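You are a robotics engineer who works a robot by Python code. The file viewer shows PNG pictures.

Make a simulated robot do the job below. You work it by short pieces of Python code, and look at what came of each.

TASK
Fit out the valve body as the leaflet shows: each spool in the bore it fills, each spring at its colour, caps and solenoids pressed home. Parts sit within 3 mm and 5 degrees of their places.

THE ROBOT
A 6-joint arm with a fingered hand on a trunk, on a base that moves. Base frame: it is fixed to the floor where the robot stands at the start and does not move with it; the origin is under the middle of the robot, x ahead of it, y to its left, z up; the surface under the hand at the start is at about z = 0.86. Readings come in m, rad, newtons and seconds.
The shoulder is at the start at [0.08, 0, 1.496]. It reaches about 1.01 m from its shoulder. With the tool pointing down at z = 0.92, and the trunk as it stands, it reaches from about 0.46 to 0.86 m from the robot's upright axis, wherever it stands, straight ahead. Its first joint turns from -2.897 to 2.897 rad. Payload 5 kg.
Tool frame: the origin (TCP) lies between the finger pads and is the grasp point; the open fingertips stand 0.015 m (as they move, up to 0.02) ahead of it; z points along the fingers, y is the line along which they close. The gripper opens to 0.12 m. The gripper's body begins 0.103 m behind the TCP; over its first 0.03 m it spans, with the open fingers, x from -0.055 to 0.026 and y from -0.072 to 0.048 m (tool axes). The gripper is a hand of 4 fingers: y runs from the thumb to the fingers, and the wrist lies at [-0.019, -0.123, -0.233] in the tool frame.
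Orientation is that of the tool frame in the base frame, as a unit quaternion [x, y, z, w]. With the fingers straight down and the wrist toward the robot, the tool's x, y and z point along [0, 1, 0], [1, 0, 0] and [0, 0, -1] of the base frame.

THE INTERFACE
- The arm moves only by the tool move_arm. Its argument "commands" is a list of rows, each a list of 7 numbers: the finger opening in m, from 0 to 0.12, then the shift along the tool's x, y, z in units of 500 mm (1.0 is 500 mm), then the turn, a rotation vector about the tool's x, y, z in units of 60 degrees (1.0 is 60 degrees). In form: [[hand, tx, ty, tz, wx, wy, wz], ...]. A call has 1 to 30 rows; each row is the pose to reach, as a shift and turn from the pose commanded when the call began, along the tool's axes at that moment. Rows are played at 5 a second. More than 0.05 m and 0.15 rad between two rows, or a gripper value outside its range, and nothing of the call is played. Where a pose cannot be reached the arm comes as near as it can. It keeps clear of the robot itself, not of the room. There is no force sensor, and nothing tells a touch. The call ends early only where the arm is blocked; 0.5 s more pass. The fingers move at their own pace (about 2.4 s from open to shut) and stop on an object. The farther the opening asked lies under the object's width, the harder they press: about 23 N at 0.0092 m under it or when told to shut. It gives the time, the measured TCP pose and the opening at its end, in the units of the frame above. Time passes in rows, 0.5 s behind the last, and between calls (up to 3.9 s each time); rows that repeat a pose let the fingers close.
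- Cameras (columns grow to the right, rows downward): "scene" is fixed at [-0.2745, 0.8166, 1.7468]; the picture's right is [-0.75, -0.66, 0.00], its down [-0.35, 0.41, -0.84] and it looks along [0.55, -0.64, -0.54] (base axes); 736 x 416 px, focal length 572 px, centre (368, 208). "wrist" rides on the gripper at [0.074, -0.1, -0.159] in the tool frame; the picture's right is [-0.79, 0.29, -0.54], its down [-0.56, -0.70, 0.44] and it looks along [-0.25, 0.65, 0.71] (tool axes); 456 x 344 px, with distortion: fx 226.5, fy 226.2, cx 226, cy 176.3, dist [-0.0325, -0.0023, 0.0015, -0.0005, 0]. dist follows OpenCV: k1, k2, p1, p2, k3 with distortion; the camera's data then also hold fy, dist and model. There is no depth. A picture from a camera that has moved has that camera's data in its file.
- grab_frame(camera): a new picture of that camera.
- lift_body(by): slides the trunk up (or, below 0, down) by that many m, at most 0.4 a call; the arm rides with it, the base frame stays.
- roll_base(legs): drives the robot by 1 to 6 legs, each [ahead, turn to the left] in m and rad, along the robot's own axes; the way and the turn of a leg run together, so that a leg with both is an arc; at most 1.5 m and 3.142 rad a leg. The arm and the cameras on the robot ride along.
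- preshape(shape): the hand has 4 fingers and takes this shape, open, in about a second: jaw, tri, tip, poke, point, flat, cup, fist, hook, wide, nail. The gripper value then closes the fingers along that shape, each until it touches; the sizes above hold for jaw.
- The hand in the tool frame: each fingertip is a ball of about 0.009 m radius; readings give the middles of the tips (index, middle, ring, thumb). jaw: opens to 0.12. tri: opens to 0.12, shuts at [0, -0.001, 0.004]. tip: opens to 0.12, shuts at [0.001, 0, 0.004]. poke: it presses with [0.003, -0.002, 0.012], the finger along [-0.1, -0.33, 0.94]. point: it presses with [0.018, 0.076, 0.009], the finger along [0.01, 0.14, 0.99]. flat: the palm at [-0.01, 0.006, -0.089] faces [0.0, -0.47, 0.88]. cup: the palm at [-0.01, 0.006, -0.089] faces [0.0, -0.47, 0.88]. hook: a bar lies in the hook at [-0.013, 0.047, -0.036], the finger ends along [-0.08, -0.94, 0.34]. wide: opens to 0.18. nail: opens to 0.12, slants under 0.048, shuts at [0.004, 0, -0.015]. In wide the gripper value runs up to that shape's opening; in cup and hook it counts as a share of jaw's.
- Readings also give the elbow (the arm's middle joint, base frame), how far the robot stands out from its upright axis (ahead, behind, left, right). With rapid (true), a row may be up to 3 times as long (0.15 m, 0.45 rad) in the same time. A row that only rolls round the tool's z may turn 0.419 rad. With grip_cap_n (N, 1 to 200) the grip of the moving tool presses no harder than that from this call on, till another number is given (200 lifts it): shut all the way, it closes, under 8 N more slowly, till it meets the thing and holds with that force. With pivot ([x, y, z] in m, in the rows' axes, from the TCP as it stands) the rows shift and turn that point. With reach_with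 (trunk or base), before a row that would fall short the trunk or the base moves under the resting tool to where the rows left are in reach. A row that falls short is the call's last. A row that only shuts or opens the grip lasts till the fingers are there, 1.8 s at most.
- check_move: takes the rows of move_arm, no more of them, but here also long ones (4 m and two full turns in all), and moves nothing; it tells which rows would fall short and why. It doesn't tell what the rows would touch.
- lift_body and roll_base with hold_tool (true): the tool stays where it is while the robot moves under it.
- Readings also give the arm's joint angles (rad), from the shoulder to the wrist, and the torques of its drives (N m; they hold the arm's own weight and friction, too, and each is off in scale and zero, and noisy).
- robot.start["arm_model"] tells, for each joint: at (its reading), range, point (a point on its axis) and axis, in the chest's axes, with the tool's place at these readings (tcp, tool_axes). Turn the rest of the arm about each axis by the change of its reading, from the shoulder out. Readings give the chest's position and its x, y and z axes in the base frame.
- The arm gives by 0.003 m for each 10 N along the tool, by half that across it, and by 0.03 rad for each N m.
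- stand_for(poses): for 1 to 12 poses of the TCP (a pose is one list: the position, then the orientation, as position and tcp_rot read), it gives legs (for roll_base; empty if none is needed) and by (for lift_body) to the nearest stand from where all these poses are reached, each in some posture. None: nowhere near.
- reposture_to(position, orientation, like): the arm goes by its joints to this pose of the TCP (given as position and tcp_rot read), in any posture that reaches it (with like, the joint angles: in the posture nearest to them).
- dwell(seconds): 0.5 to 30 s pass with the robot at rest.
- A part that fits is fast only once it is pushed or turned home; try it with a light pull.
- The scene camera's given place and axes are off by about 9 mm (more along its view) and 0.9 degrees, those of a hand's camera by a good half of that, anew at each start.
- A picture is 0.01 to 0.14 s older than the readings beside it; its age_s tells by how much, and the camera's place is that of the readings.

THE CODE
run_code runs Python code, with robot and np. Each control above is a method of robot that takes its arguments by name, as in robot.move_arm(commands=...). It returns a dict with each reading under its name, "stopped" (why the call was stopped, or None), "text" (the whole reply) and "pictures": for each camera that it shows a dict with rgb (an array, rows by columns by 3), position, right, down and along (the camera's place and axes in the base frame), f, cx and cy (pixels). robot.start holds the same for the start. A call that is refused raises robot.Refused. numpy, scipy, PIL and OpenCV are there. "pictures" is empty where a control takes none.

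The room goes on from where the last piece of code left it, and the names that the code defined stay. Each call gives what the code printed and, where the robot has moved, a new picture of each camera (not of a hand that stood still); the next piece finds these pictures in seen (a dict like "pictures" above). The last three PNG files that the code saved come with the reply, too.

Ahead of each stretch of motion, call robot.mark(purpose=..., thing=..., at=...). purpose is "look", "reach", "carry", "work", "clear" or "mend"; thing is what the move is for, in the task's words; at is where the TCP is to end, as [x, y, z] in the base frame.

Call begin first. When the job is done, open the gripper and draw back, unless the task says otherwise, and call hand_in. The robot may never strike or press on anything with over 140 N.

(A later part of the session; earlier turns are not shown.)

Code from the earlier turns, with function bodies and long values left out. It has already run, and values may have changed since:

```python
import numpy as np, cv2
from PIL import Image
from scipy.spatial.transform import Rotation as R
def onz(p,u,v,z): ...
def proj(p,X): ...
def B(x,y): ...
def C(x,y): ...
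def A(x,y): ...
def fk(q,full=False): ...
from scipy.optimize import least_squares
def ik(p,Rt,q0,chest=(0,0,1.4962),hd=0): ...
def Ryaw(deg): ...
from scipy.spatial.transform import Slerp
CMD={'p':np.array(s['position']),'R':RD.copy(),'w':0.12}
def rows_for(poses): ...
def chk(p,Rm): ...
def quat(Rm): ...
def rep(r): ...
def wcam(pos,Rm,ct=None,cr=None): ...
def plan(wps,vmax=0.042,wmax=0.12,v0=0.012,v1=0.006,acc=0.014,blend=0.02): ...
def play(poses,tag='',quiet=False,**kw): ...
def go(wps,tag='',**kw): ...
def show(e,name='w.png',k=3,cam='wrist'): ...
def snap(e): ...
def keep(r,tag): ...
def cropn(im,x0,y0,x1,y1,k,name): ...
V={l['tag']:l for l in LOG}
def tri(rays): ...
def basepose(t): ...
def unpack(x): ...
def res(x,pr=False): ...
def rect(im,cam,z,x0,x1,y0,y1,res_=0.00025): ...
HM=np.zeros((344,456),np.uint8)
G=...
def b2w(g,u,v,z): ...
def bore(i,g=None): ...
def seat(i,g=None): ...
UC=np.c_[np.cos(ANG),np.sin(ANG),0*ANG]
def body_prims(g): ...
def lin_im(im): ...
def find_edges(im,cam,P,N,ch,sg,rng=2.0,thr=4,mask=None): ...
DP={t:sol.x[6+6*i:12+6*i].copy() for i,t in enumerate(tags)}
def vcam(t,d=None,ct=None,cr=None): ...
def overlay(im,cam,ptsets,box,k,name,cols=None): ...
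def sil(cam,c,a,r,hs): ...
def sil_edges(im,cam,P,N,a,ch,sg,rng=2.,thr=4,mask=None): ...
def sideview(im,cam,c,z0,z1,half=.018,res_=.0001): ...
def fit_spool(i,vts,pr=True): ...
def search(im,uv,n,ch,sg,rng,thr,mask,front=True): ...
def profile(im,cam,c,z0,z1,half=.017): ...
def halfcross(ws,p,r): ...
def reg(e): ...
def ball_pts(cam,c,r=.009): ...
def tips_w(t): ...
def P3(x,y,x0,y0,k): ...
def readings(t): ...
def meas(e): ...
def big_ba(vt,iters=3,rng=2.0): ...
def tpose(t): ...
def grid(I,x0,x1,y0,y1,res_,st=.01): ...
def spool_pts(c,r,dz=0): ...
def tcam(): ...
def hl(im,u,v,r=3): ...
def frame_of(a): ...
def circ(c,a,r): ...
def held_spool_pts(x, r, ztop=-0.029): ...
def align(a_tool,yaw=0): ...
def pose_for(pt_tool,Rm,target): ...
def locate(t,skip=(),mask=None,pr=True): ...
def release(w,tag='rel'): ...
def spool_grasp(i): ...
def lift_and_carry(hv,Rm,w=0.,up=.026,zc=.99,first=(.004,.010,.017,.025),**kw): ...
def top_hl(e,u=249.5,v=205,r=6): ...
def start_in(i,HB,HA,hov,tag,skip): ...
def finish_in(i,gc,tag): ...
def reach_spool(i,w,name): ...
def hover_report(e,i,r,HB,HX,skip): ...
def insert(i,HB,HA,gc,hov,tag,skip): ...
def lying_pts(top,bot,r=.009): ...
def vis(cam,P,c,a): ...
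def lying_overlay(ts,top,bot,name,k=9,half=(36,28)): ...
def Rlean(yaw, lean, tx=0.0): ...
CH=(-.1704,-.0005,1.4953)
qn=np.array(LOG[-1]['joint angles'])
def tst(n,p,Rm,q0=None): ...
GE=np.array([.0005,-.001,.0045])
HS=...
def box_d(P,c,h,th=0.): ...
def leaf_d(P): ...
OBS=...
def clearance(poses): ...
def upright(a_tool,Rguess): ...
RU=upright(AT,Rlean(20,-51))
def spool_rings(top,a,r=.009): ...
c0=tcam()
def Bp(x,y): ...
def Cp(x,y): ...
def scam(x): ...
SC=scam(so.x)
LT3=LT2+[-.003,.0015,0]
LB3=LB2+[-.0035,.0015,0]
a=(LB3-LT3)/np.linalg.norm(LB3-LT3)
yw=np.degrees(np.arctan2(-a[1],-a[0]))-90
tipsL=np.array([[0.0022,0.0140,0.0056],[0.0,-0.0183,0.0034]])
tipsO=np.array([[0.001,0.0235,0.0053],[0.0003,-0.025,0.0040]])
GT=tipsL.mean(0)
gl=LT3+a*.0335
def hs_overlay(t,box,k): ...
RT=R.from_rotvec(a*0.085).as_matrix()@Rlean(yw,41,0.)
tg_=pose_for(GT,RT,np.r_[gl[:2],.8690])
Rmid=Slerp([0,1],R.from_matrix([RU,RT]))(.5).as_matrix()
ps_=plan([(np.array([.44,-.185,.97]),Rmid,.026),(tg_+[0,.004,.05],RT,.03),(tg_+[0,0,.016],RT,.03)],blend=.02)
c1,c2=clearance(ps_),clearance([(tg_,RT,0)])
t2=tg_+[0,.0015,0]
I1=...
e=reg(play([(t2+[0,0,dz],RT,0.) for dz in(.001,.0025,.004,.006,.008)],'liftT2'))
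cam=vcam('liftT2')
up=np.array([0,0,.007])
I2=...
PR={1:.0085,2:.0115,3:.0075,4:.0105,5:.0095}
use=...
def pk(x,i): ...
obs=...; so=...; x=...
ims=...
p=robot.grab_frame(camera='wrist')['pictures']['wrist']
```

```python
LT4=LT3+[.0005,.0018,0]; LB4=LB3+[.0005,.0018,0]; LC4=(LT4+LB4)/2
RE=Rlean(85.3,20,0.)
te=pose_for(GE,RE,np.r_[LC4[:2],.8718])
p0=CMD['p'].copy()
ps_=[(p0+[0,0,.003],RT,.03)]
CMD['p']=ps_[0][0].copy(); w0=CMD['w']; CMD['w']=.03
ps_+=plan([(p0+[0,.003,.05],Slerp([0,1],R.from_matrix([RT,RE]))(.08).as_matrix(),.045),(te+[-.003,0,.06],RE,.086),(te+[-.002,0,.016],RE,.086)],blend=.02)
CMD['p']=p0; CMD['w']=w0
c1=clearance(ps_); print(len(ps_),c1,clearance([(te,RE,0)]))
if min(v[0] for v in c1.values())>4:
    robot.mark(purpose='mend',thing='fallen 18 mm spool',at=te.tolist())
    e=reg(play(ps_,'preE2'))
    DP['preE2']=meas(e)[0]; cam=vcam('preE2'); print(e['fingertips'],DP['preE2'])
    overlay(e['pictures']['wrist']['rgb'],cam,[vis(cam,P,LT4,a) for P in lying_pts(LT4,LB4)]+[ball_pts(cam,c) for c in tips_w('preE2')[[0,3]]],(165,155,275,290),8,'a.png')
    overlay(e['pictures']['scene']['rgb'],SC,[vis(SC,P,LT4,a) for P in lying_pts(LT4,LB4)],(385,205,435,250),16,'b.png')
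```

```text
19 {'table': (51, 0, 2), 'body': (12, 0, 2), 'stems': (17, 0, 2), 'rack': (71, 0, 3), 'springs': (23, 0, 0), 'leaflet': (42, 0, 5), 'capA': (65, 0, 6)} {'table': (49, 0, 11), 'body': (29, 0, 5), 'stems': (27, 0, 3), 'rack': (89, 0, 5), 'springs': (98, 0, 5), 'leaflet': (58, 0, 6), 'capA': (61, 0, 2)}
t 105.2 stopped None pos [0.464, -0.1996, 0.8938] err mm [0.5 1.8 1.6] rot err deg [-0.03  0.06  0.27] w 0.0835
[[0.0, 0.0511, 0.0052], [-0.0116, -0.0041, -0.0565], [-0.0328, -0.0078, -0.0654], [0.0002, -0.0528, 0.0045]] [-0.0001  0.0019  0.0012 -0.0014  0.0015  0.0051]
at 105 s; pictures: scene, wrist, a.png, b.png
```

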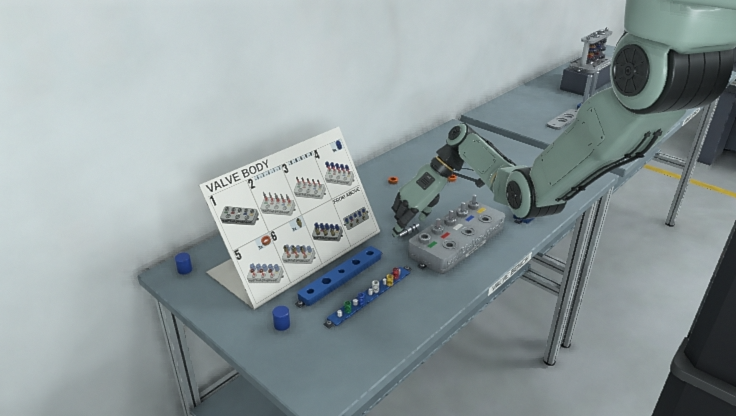

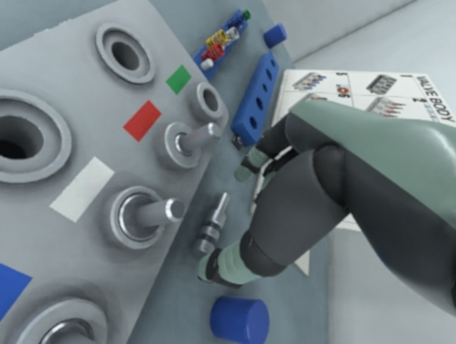

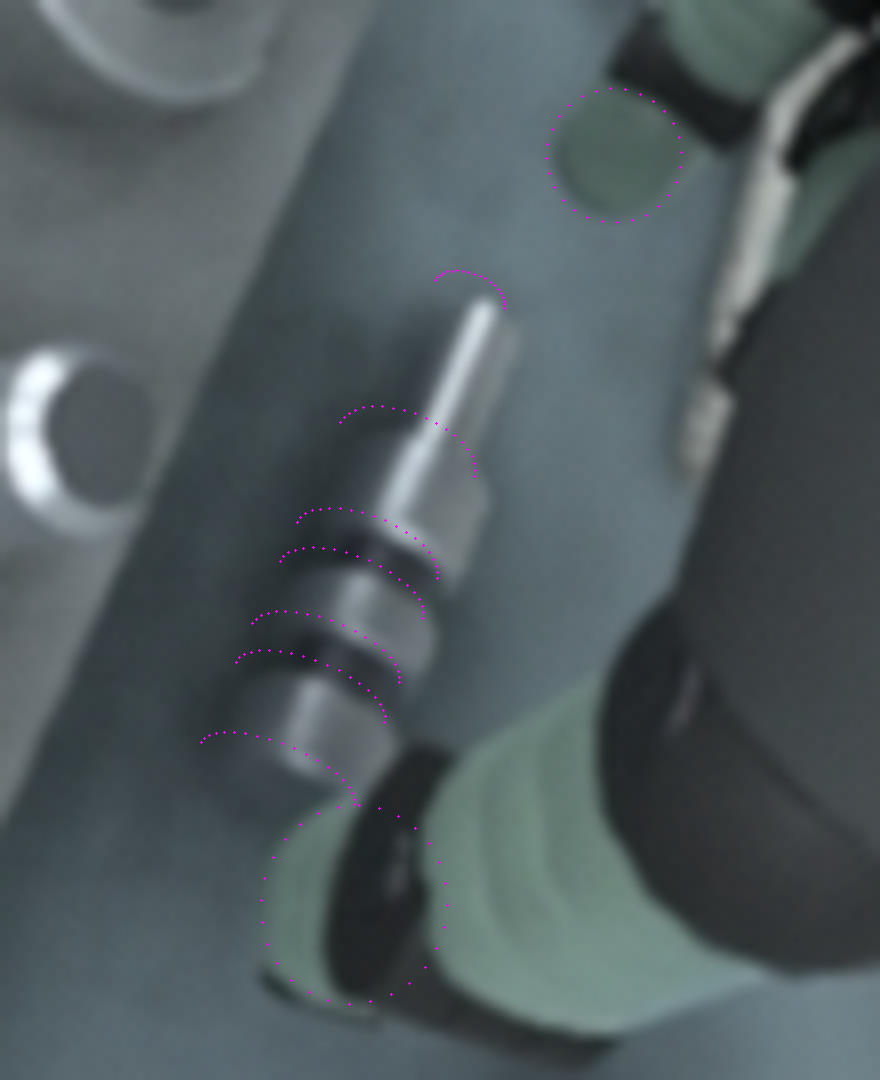

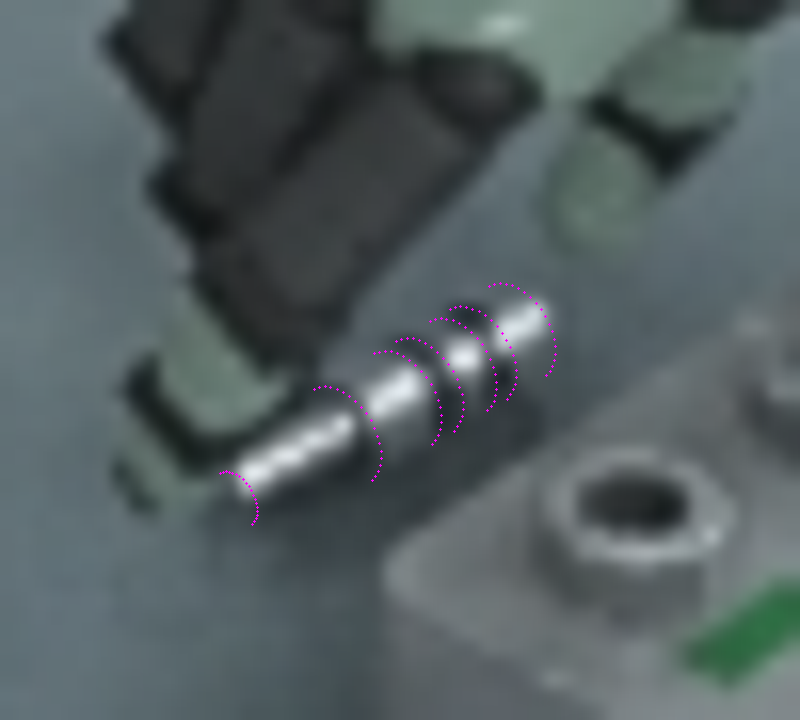

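```python
def shift_xy(cam,P,duv):
    J=np.stack([(proj(cam,P+[.001,0,0])-proj(cam,P))[0],(proj(cam,P+[0,.001,0])-proj(cam,P))[0]],1); return np.r_[np.linalg.solve(J,duv)/1000,0]
dd=shift_xy(vcam('preE2'),LC4,[2.0,2.6]); print(dd)
LT4=LT4+dd; LB4=LB4+dd; LC4=LC4+dd
t2=pose_for(GE,RE,np.r_[LC4[:2],.8716])-[0,.001,.0003]
e=reg(play([(t2+[-.001,0,.010],RE,.084),(t2+[0,0,.004],RE,.082),(t2,RE,.08),(t2,RE,.076),(t2,RE,0.)],'gripE2',grip_cap_n=8))
DP['gripE2']=meas(e)[0]; cam=vcam('gripE2'); print(e['fingertips'],DP['gripE2'],tips_w('gripE2')[[0,3]],LT4,LB4)
overlay(e['pictures']['wrist']['rgb'],cam,[vis(cam,P,LT4,a) for P in lying_pts(LT4,LB4)]+[ball_pts(cam,c) for c in tips_w('gripE2')[[0,3]]],(180,155,275,285),8,'a.png');
```

```text
[ 0.0036 -0.0008  0.    ]
t 107.6 stopped None pos [0.4698, -0.2019, 0.8748] err mm [ 0.8  1.3 -0.9] rot err deg [-0.01  0.06  0.16] w 0.064
[[0.0005, 0.0413, 0.0046], [-0.0121, -0.0045, -0.0621], [-0.0331, -0.0082, -0.0717], [-0.0001, -0.0443, 0.0034]] [-0.0001  0.0008 -0.0008 -0.0009  0.0005  0.0039] [[ 0.4733 -0.1613  0.8704]
 [ 0.4667 -0.2467  0.8718]] [ 0.4729 -0.1686  0.8693] [ 0.4672 -0.238   0.8693]
at 108 s; pictures: scene, wrist, a.png
```

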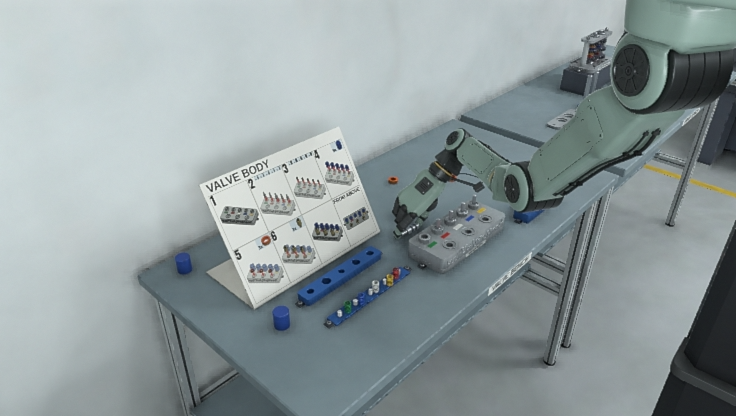

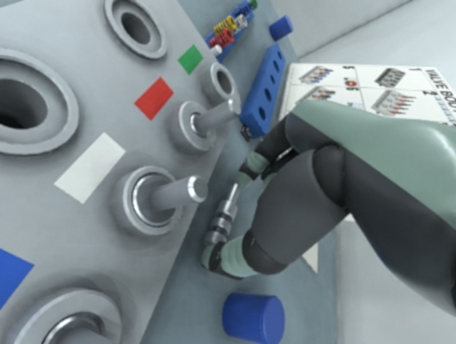

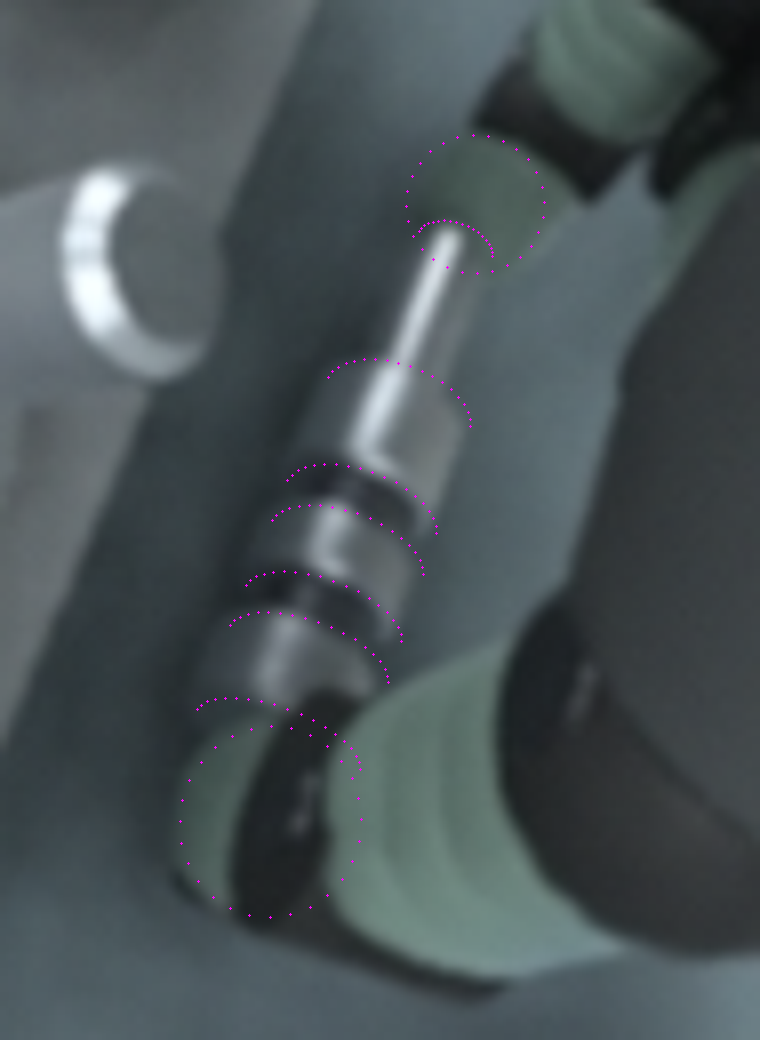

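```python
p_,R_=tpose('gripE2'); EC=R_.T@(LC4-p_); EA=R_.T@a
RE2=R.from_euler('z',2.55,degrees=True).as_matrix()@RE
SC_=np.array([.4595,-.0215,.8805+.009]); t3=pose_for(EC,RE2,SC_)-[.0005,.0006,0]
p0=CMD['p'].copy()
poses=[(p0+[0,0,.004],RE,0.),(p0+[0,.001,.012],RE,0.)]
CMD['p']=poses[-1][0].copy()
poses+=plan([(p0+[0,.012,.045],RE,0.),(t3+[0,-.012,.024],RE2,0.),(t3+[0,0,.003],RE2,0.)],v0=.009,acc=.007,v1=.003,vmax=.03,blend=.014)
CMD['p']=p0; print(clearance(poses))
robot.mark(purpose='mend',thing='fallen 18 mm spool',at=t3.tolist())
e=reg(play(poses,'setE2'))
DP['setE2']=meas(e)[0]; cam=vcam('setE2'); p_,R_=tpose('setE2'); print(e['fingertips'],DP['setE2'])
c_=p_+R_@EC; a_=R_@EA; print(c_,a_)
RKx=np.array([.4713,-.0502,.038,.8805,-.0003])
edge=np.array([[.4713+.038*(y+.05)+s_*.02,y,.8805] for y in np.arange(-.07,.06,.002) for s_ in(-1,1)])
overlay(e['pictures']['wrist']['rgb'],cam,[vis(cam,P,c_,a_) for P in lying_pts(c_-a_*.035,c_+a_*.035)]+[pk(RKx,i) for i in(3,4,5)]+[edge],(180,150,290,285),8,'a.png')
overlay(e['pictures']['scene']['rgb'],SC,[vis(SC,P,c_,a_) for P in lying_pts(c_-a_*.035,c_+a_*.035)]+[pk(RKx,i) for i in(3,4,5)]+[edge],(335,230,390,280),16,'b.png');
```

```text
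{'table': (53, 0, 11), 'body': (34, 0, 5), 'stems': (32, 0, 3), 'rack': (49, 12, 11), 'springs': (53, 12, 5), 'leaflet': (57, 0, 6), 'capA': (59, 0, 2)}
t 110.6 stopped None pos [0.4588, -0.0208, 0.8991] err mm [0.9 0.4 1. ] rot err deg [-0.15 -0.03  0.38] w 0.0639
[[0.0006, 0.0395, 0.0049], [-0.0124, -0.0023, -0.0703], [-0.0343, -0.0047, -0.0777], [-0.0001, -0.0443, 0.0034]] [ 0.      0.0004  0.0008 -0.0023 -0.0006  0.0058]
[ 0.459  -0.0217  0.8933] [-0.0355 -0.9994  0.0014]
at 111 s; pictures: scene, wrist, a.png, b.png
```

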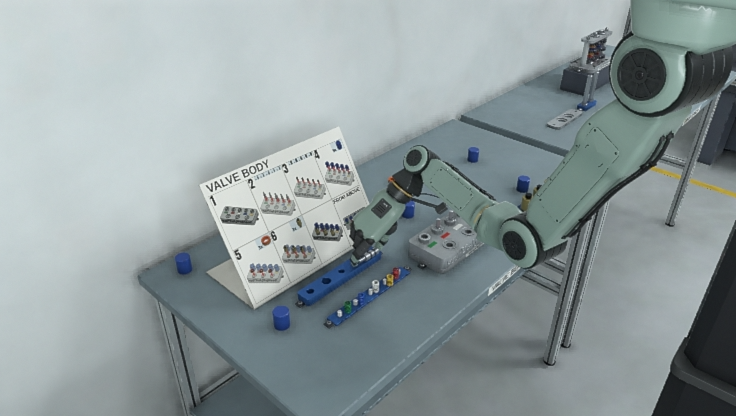

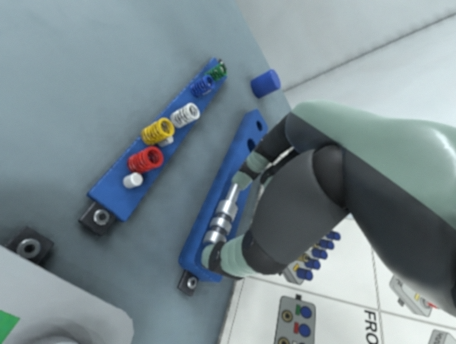

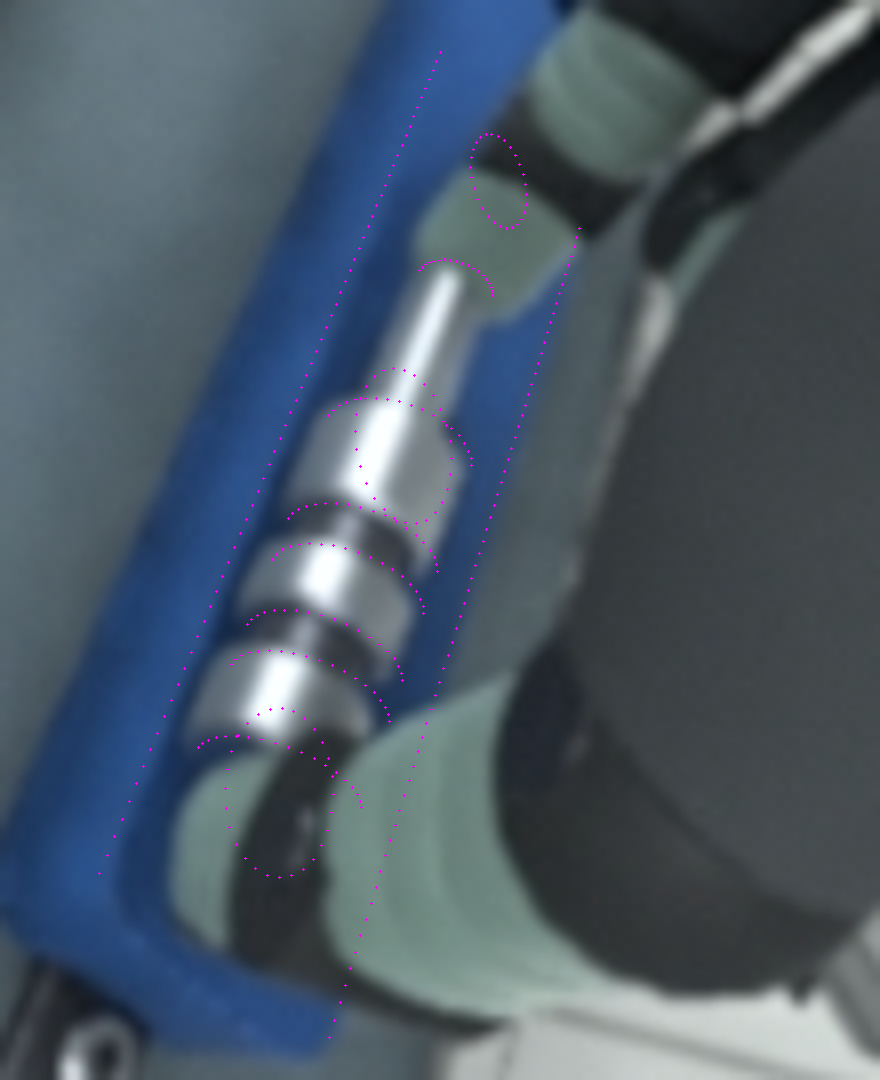

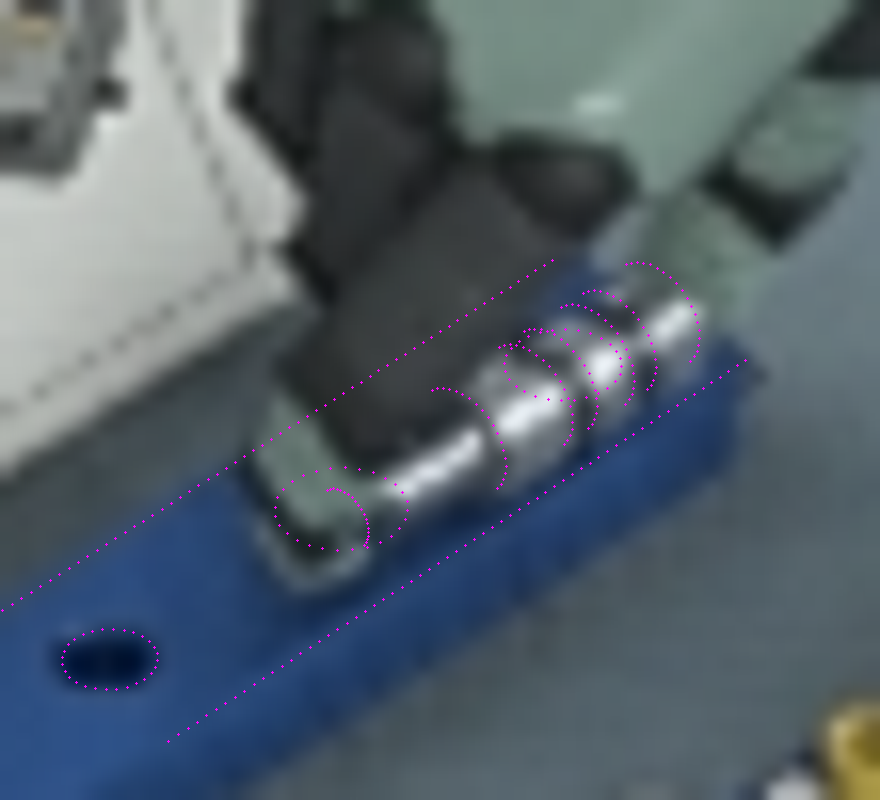

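```python
t4=t3+[.0012,0,-.0006]
e=reg(play([(t4+[0,0,.002],RE2,0.),(t4+[0,0,.0005],RE2,0.),(t4,RE2,0.),(t4,RE2,.084)],'relE2'))
DP['relE2']=meas(e)[0]; cam=vcam('relE2'); p_,R_=tpose('relE2'); print(e['fingertips'],DP['relE2'])
c_=p_+R_@EC; print(c_); c_[2]=.8895; a_=np.array([-.036,-1,0]); a_/=np.linalg.norm(a_)
overlay(e['pictures']['wrist']['rgb'],cam,[vis(cam,P,c_,a_) for P in lying_pts(c_-a_*.035,c_+a_*.035)]+[edge],(180,150,290,285),8,'a.png');
```

```text
t 112.9 stopped None pos [0.4595, -0.0199, 0.8943] err mm [ 0.4  1.3 -0.2] rot err deg [-0.04 -0.04  0.4 ] w 0.0864
[[0.0005, 0.0532, 0.0049], [-0.0124, -0.0032, -0.0566], [-0.0337, -0.0081, -0.0658], [0.0002, -0.0531, 0.0042]] [-0.0001  0.0009  0.     -0.0015 -0.0012  0.0059]
[ 0.4601 -0.0212  0.8889]
at 113 s; pictures: scene, wrist, a.png
```

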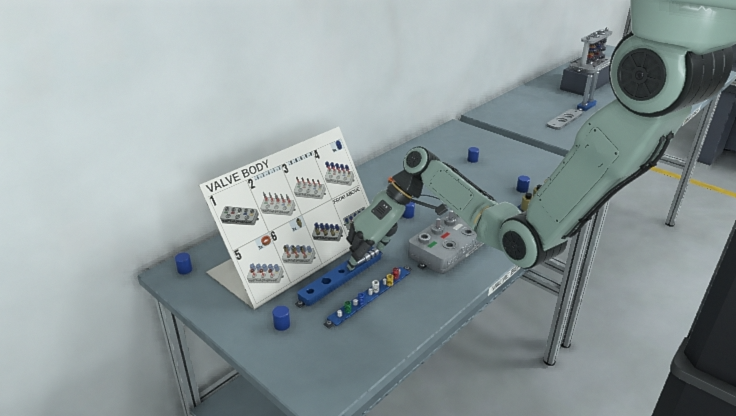

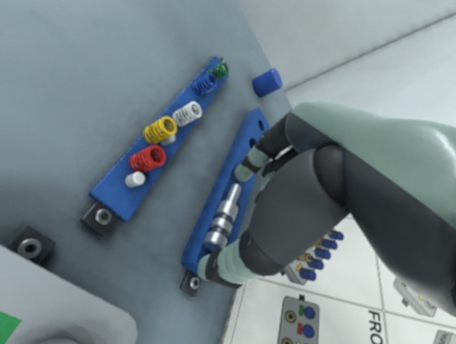

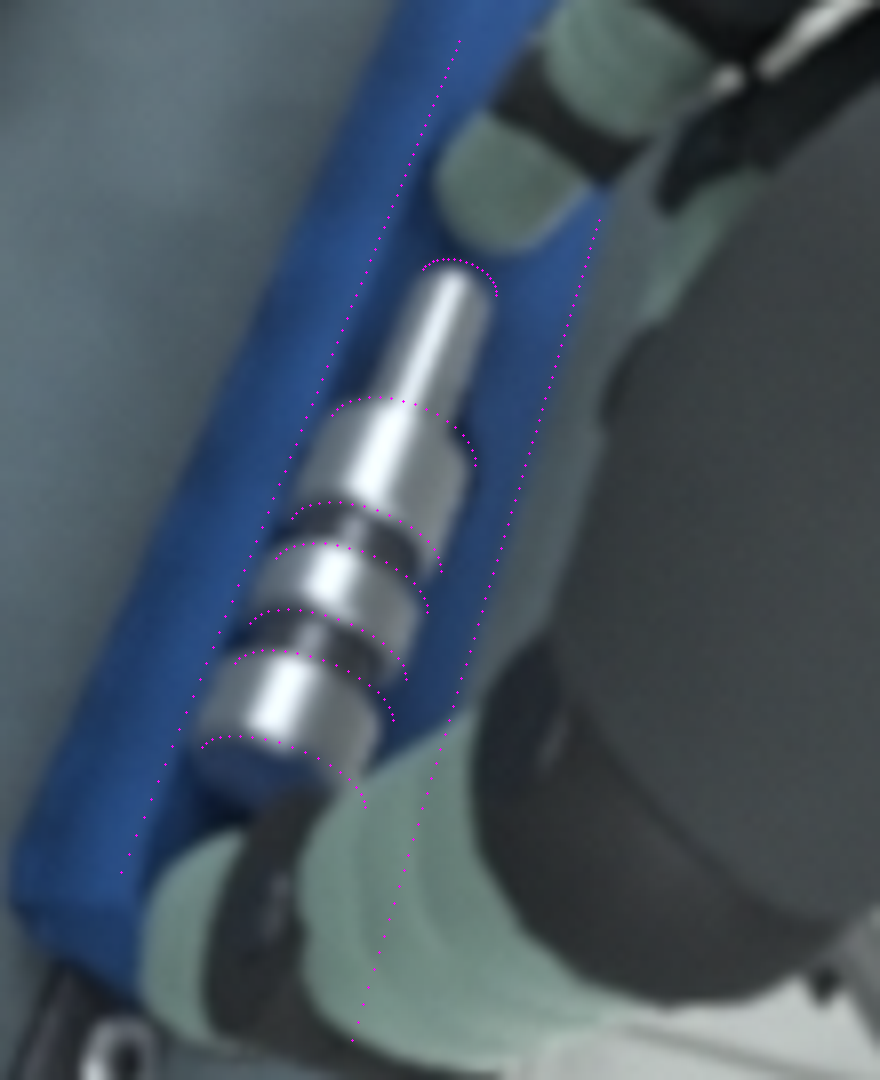

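```python
c_=np.array([.4595,-.0212,.8892]); a=a_.copy(); LT5=c_-a*.035; LB5=c_+a*.035
yw=np.degrees(np.arctan2(-a[1],-a[0]))-90
RT=R.from_rotvec(a*0.30).as_matrix()@Rlean(yw,39,0.)
tipsL=np.array([[0.0018,0.0143,0.0050],[-0.0002,-0.0178,0.0030]]); GT=tipsL.mean(0)
gl=LT5+a*.0335
tg_=pose_for(GT,RT,gl)
print(tg_+tipsL@RT.T,tg_+tipsO@RT.T)
p0=CMD['p'].copy()
ps_=plan([(p0+[0,0,.04],RE2,.08),(tg_+[-.004,.004,.055],RT,.032),(tg_+[-.002,0,.018],RT,.03)],blend=.02)
c1,c2=clearance(ps_),clearance([(tg_,RT,0)]); print(len(ps_),c1,c2)
print(robot.check_move(commands=rows_for(ps_+[(tg_,RT,.03)]))['text'][:200]); q,er=ik(tg_,RT,qn,CH); print(q,fk(q,True)[2]+CH)
```

```text
[[ 0.4753 -0.0201  0.8926]
 [ 0.4438 -0.0193  0.8858]] [[ 0.484  -0.0212  0.8956]
 [ 0.4372 -0.0193  0.8826]]
19 {'table': (62, 18, 0), 'body': (75, 0, 2), 'stems': (83, 0, 2), 'rack': (57, 0, 11), 'springs': (36, 18, 0), 'leaflet': (82, 18, 5), 'capA': (204, 0, 2)} {'table': (44, 0, 0), 'body': (118, 0, 12), 'stems': (131, 0, 12), 'rack': (41, 0, 11), 'springs': (19, 0, 2), 'leaflet': (71, 0, 5), 'capA': (238, 0, 6)}
every row is in reach
fingertips at the last pose, as now bent (base frame): [[0.512, -0.022, 0.905], [0.442, 0.009, 0.941], [0.432, 0.0, 0.96], [0.411, -0.018, 0.875]]
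[-0.3059  0.0554  0.      1.4834 -1.0709 -0.9778  0.5805] [[-0.0906 -0.0004  1.6004]
 [-0.0906 -0.0004  1.4954]
 [-0.0842  0.0016  1.3734]
 [-0.0322  0.018   1.0911]
 [ 0.0702  0.0504  1.0489]
 [ 0.2905  0.1199  1.0415]
 [ 0.3423  0.0829  1.0124]]
at 113 s; pictures: scene, wrist
```

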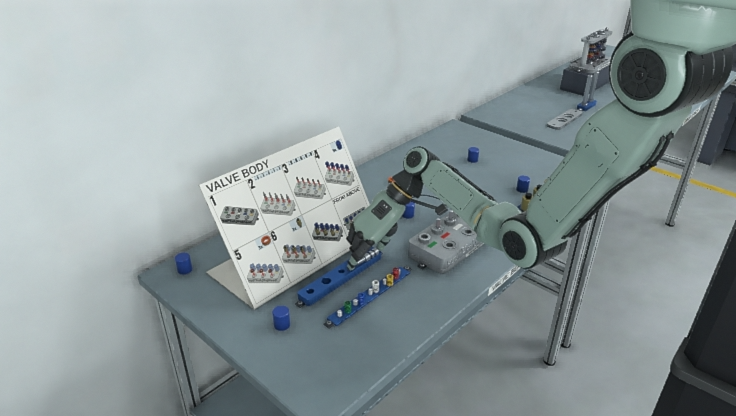

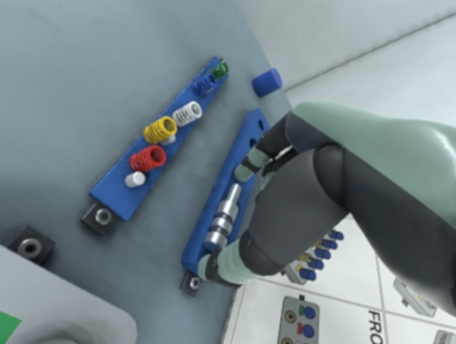

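```python
robot.mark(purpose='mend',thing='fallen 18 mm spool',at=tg_.tolist())
e=reg(play(ps_,'preT3'))
DP['preT3']=meas(e)[0]; cam=vcam('preT3'); print(e['fingertips'],DP['preT3'],e['joint torques'])
overlay(e['pictures']['wrist']['rgb'],cam,[vis(cam,P,LT5,a) for P in lying_pts(LT5,LB5)]+[ball_pts(cam,c) for c in tips_w('preT3')[[0,3]]]+[edge]+[pk(RKx,i) for i in(3,4,5)],(160,150,265,260),10,'a.png');
```

```text
t 117.2 stopped None pos [0.4577, -0.0165, 0.9117] err mm [-0.5  1.3  0.5] rot err deg [0.17 0.08 0.1 ] w 0.0327
[[0.0007, 0.0239, 0.0034], [-0.0102, -0.0037, -0.056], [-0.0327, -0.0076, -0.0658], [0.0005, -0.0256, 0.0033]] [-0.0003  0.001   0.0003  0.0034 -0.0004  0.0019] [-1.34, 13.85, 0.07, 11.28, -0.93, 0.6, -0.31]
at 117 s; pictures: scene, wrist, a.png
```

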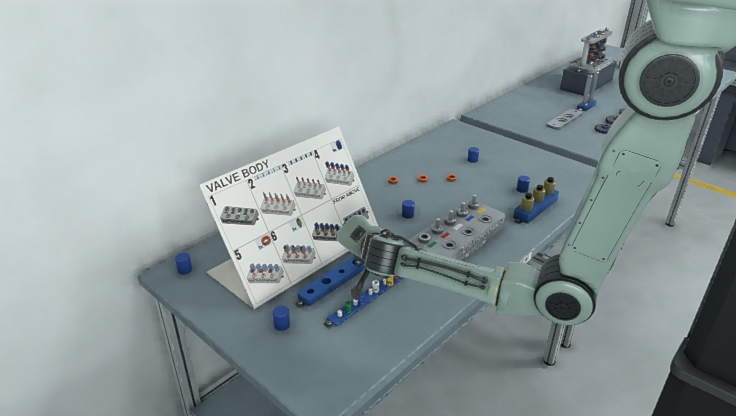

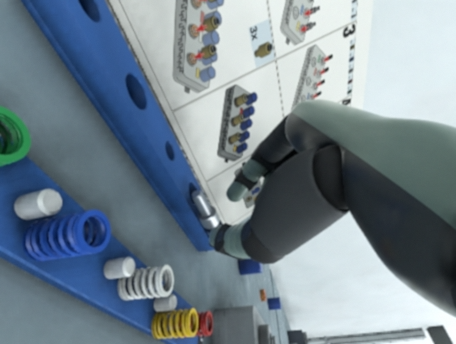

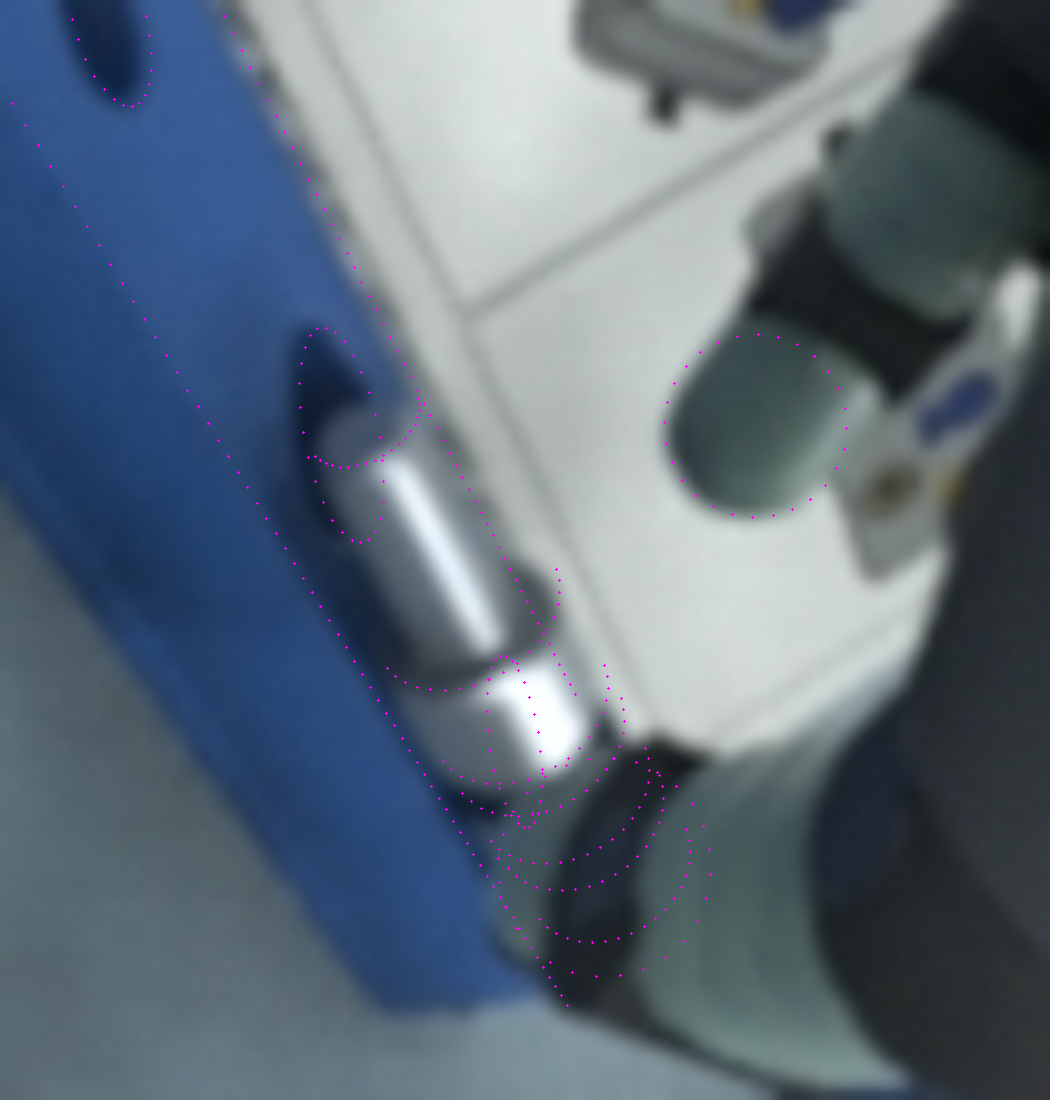

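```python
t2=tg_+[0,-.0007,-.0008]
e=reg(play([(t2+[-.0015,0,.012],RT,.03),(t2+[-.001,0,.006],RT,.029),(t2+[0,0,.001],RT,.027),(t2,RT,.024),(t2,RT,0.)],'gripT3',grip_cap_n=8))
DP['gripT3']=meas(e)[0]; print(e['fingertips'],DP['gripT3'],tips_w('gripT3')[[0,3]],gl,e['joint torques'])
cam=vcam('gripT3')
I1=overlay(e['pictures']['wrist']['rgb'],cam,[vis(cam,P,LT5,a) for P in lying_pts(LT5,LB5)]+[ball_pts(cam,c) for c in tips_w('gripT3')[[0,3]]],(195,175,260,250),11,None)
e=reg(play([(t2+[0,0,dz],RT,0.) for dz in(.002,.005,.008)],'liftT3'))
DP['liftT3']=meas(e)[0]; print(e['fingertips'],DP['liftT3'],tips_w('liftT3')[[0,3]],e['joint torques'])
cam=vcam('liftT3'); up=np.array([0,0,.008])
I2=overlay(e['pictures']['wrist']['rgb'],cam,[vis(cam,P,LT5+up,a) for P in lying_pts(LT5+up,LB5+up)]+[ball_pts(cam,c) for c in tips_w('liftT3')[[0,3]]],(195,175,260,250),11,None)
Image.fromarray(np.hstack([I1,I2])).save('a.png')
```

```text
t 119.9 stopped None pos [0.461, -0.0184, 0.8923] err mm [ 0.8  0.1 -0.1] rot err deg [ 0.28 -0.01  0.07] w 0.0171
[[0.0021, 0.0157, 0.0038], [-0.0109, -0.0039, -0.0614], [-0.0331, -0.007, -0.0711], [-0.0004, -0.0162, 0.0028]] [ 0.0004 -0.0005 -0.0006  0.005  -0.0005  0.0015] [[ 0.4769 -0.0204  0.8924]
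 [ 0.4457 -0.0206  0.8852]] [ 0.4596 -0.0197  0.8892] [-1.8, 14.98, 0.06, 10.92, -1.06, 0.54, -0.28]
t 120.9 stopped None pos [0.4607, -0.0183, 0.9006] err mm [0.5 0.2 0.2] rot err deg [ 0.28 -0.01  0.07] w 0.0157
[[0.0021, 0.0157, 0.0038], [-0.0111, -0.0016, -0.0688], [-0.0327, -0.0047, -0.0785], [-0.0004, -0.0162, 0.0028]] [-0.     -0.0003  0.0001  0.0045 -0.0002  0.0027] [[ 0.4764 -0.0202  0.901 ]
 [ 0.4452 -0.0204  0.8939]] [-1.52, 14.46, -0.09, 11.62, -1.1, 0.5, -0.33]
at 121 s; pictures: scene, wrist, a.png
```

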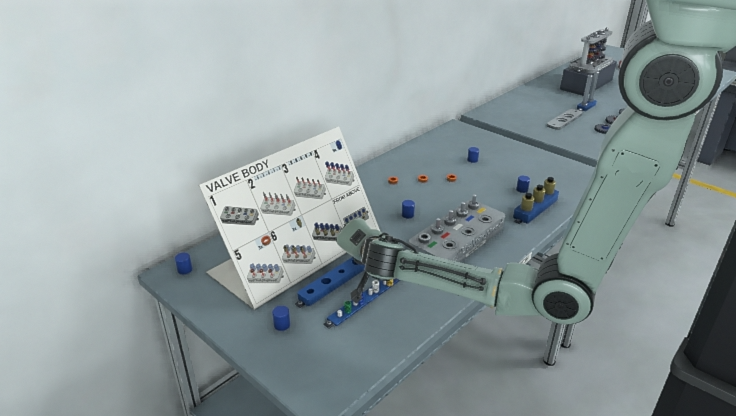

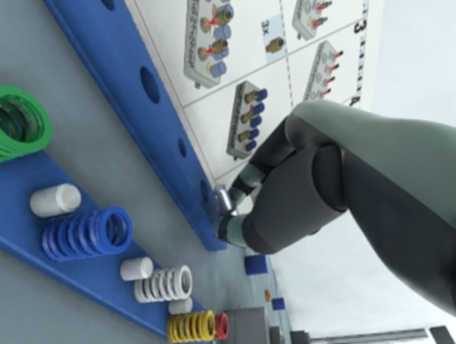

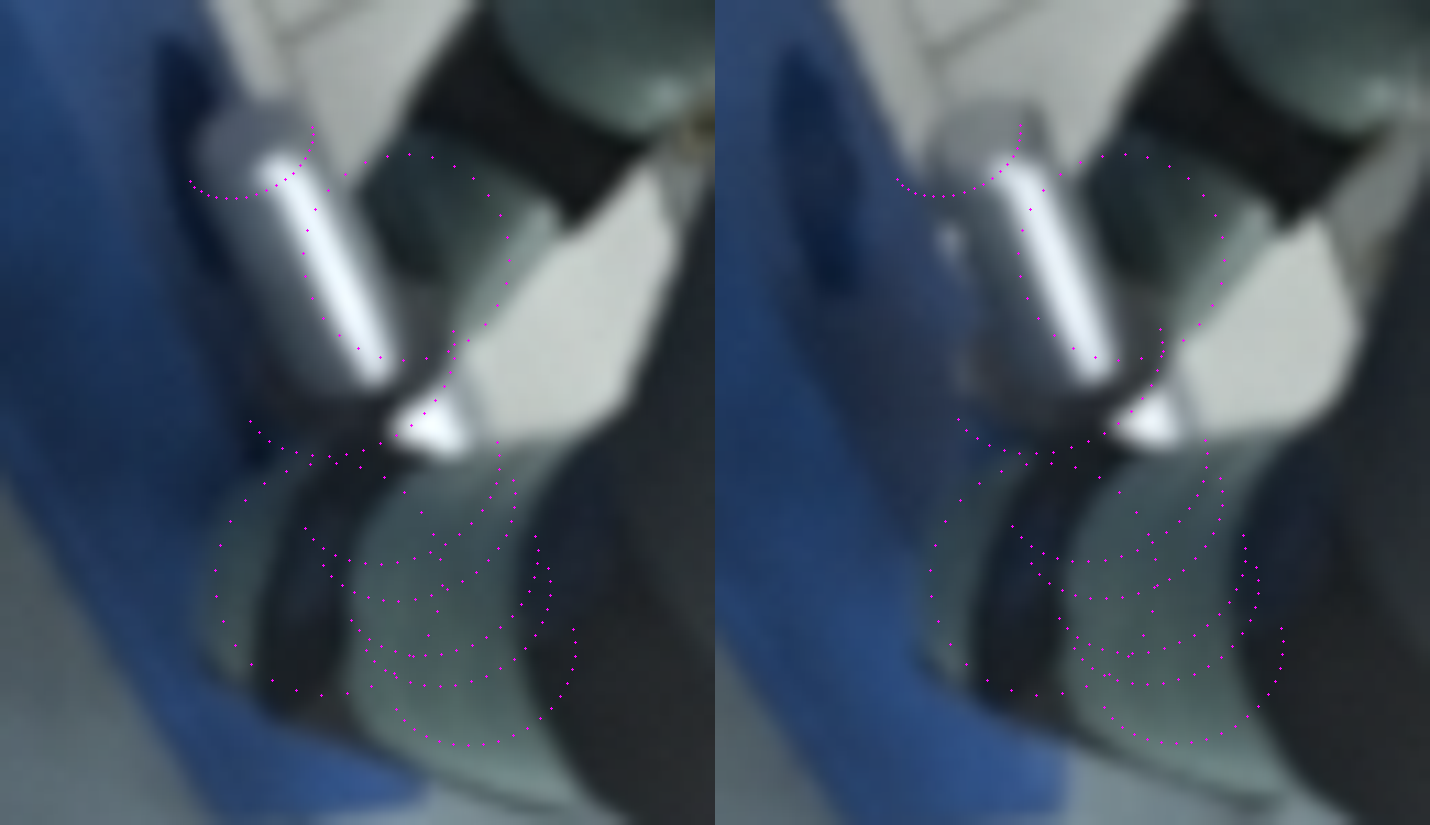

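```python
p_,R_=tpose('gripT3'); GL=R_.T@(gl-p_); AT0=R_.T@a; print(GL,AT0)
AT=R.from_euler('y',7,degrees=True).as_matrix()@AT0; HBt=GL+AT*.0365; HT=GL-AT*.0335
RU=upright(AT,Rlean(18,-44)); hv=pose_for(HBt,RU,bore(0)+[0,0,.014])-[.0005,.0003,0]
p0=CMD['p'].copy()
Rmid=Slerp([0,1],R.from_matrix([RT,RU]))(.5).as_matrix()
poses=plan([(p0+[0,0,.02],Slerp([0,1],R.from_matrix([RT,RU]))(.06).as_matrix(),0.),(np.array([.44,-.06,.975]),Rmid,0.),(hv+[.004,.01,.014],RU,0.),(hv,RU,0.)],v0=.008,acc=.008,v1=.004,wmax=.12,blend=.02)
print(len(poses),clearance(poses))
bt_=np.array([p+Rm@HBt for p,Rm,_ in poses]); print(np.minimum(OBS['body'](bt_),OBS['rack'](bt_)).round(3))
robot.mark(purpose='carry',thing='18 mm spool to the green bore',at=(hv-[0,0,.036]).tolist())
e=reg(play(poses,'hov5b')); print(e['fingertips'])
p_,R_=locate('hov5b',skip=('in0','out0','in1','in2','in3','in4','out1','out2','out3','out4'))
print('bottom - bore',(p_+R_@HBt-bore(0))*1000)
def two_views(t,HT,AT,k=12):
    e=V[t]; p_,R_=tpose(t)
    bt=[(x-p_)@R_ for x in (bore(0)+UC*G['r0'],bore(0)+UC*G['rb'])]
    overlay(e['pictures']['wrist']['rgb'],c0,spool_rings(HT,AT)+bt,(195,175,265,255),k,'a.png',cols=[(255,0,255)]*5+[(255,255,0)]*2)
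    overlay(e['pictures']['scene']['rgb'],SC,[p_+P@R_.T for P in spool_rings(HT,AT)]+[bore(0)+UC*G['r0']],(405,198,445,248),20,'b.png',cols=[(255,0,255)]*5+[(255,255,0)]*2)
two_views('hov5b',HT,AT)
```

```text
[ 0.0008 -0.0018  0.0021] [-0.7805  0.      0.6252]
19 {'table': (60, 0, 0), 'body': (61, 18, 6), 'stems': (31, 18, 12), 'rack': (53, 0, 11), 'springs': (31, 0, 2), 'leaflet': (77, 0, 5), 'capA': (114, 18, 6)}
[0.016 0.023 0.03  0.034 0.04  0.045 0.051 0.057 0.064 0.057 0.048 0.041 0.037 0.037 0.037 0.038 0.036 0.028 0.025]
t 124.9 stopped None pos [0.3827, -0.1567, 0.9686] err mm [ 0.1 -1.3 -0.5] rot err deg [ 0.17  0.2  -0.1 ] w 0.0157
[[0.0021, 0.0157, 0.0038], [-0.0111, -0.0016, -0.0688], [-0.0327, -0.0047, -0.0785], [-0.0004, -0.0162, 0.0028]]
located hov5b dp [ 0.41 -0.98  0.39] rot [ 0.2   0.15 -0.19] vs reading [0.3 0.6 0.5] [ 0.02  0.   -0.05] 115 0.2
bottom - bore [-0.1824 -1.1432 14.4065]
at 125 s; pictures: scene, wrist, a.png, b.png
```

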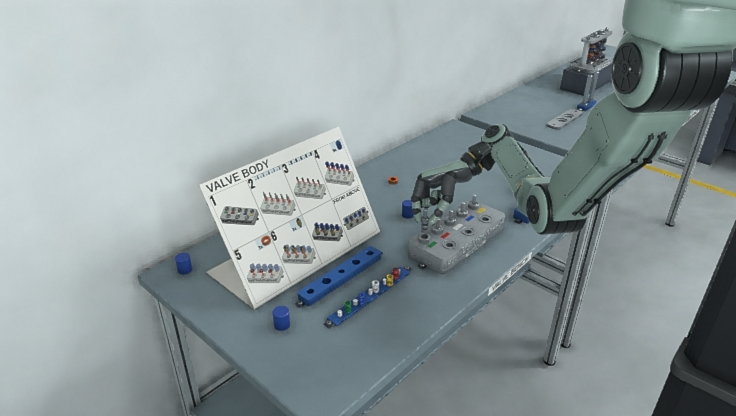

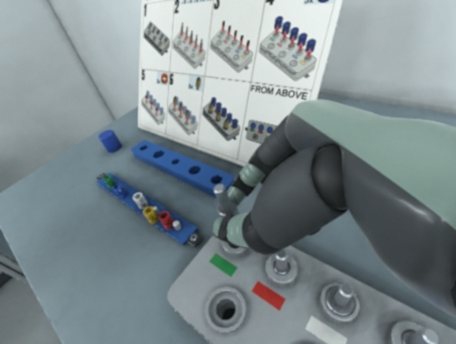

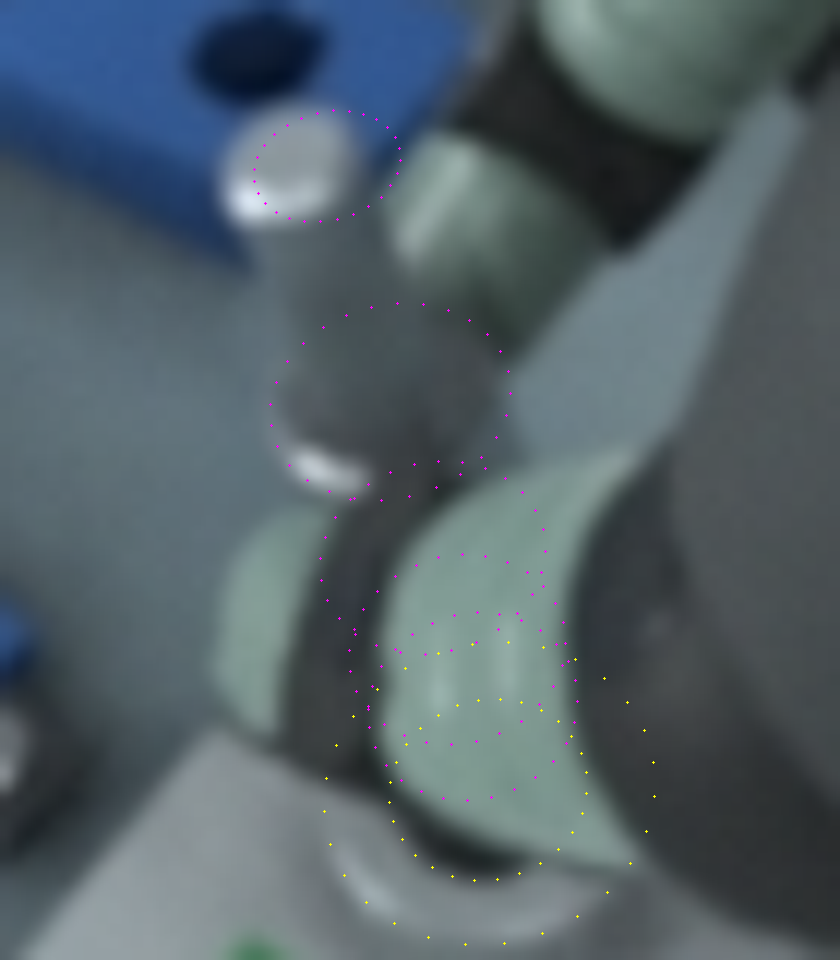

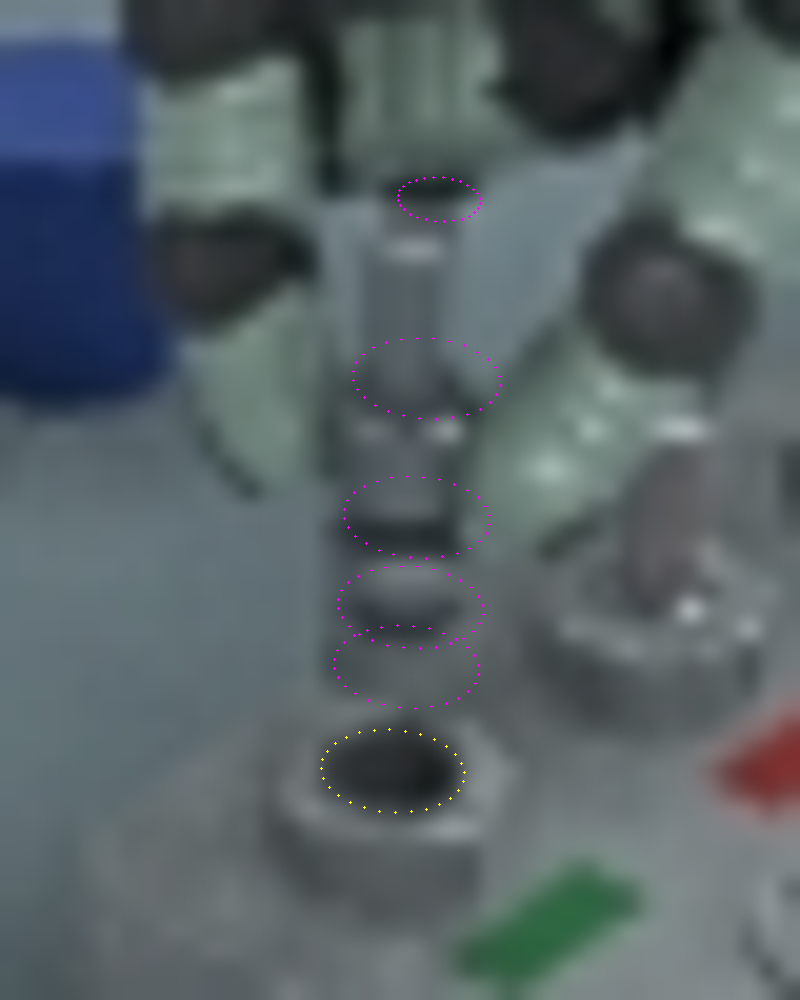

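```python
def fit_held(t,obs_w,obs_s,GL0,AT0_,sg=.0008):
    p_,R_=tpose(t); u,v,_=frame_of(AT0_)
    def pose(x):
        a_=AT0_+u*x[3]+v*x[4]; a_/=np.linalg.norm(a_); return GL0+x[:3],a_
    def f(x):
        g,a_=pose(x); o=[x[:3]/sg,x[3:]/.1]
        for h,uv,s_ in obs_w: o.append((proj(c0,g+a_*(h-.0335))[0]-uv)/s_)
        for h,u_,s_ in obs_s: o.append([(proj(SC,p_+R_@(g+a_*(h-.0335)))[0,0]-u_)/s_])
        return np.concatenate(o)
    so=least_squares(f,np.zeros(5),x_scale=1e-3); g,a_=pose(so.x); print(so.x,so.fun.round(1))
    return g,a_
rim=proj(c0,HT+AT*.026)[0]+[-.4,0]
g,a2=fit_held('hov5b',[(0,np.array([219.25,188.8]),.3),(.026,rim,.6)],[(.012,405+403/20,.4),(.034,405+400/20,.5),(.06,405+400/20,.5)],GL,AT)
HT2=g-a2*.0335; HB2=g+a2*.0365; p_,R_=tpose('hov5b'); print(a2,R_@a2,(p_+R_@HB2-bore(0))*1000)
two_views('hov5b',HT2,a2)
im=V['hov5b']['pictures']['scene']['rgb'][200:245,412:440].astype(float); im=np.clip((im-40)*2.4,0,255).astype('u1')
Image.fromarray(im).resize((28*20,45*20),Image.BICUBIC).save('c.png')
```

```text
[-0.0005  0.0011  0.0011 -0.0813  0.0118] [-0.6  1.4  1.3 -0.8  0.1  0.  -0.3 -0.2 -0.5  2.2  1.3  0.4]
[-0.7541  0.0118  0.6567] [ 0.0333 -0.07   -0.997 ] [ 2.0817 -3.1277 13.407 ]
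at 125 s; pictures: a.png, b.png, c.png
```

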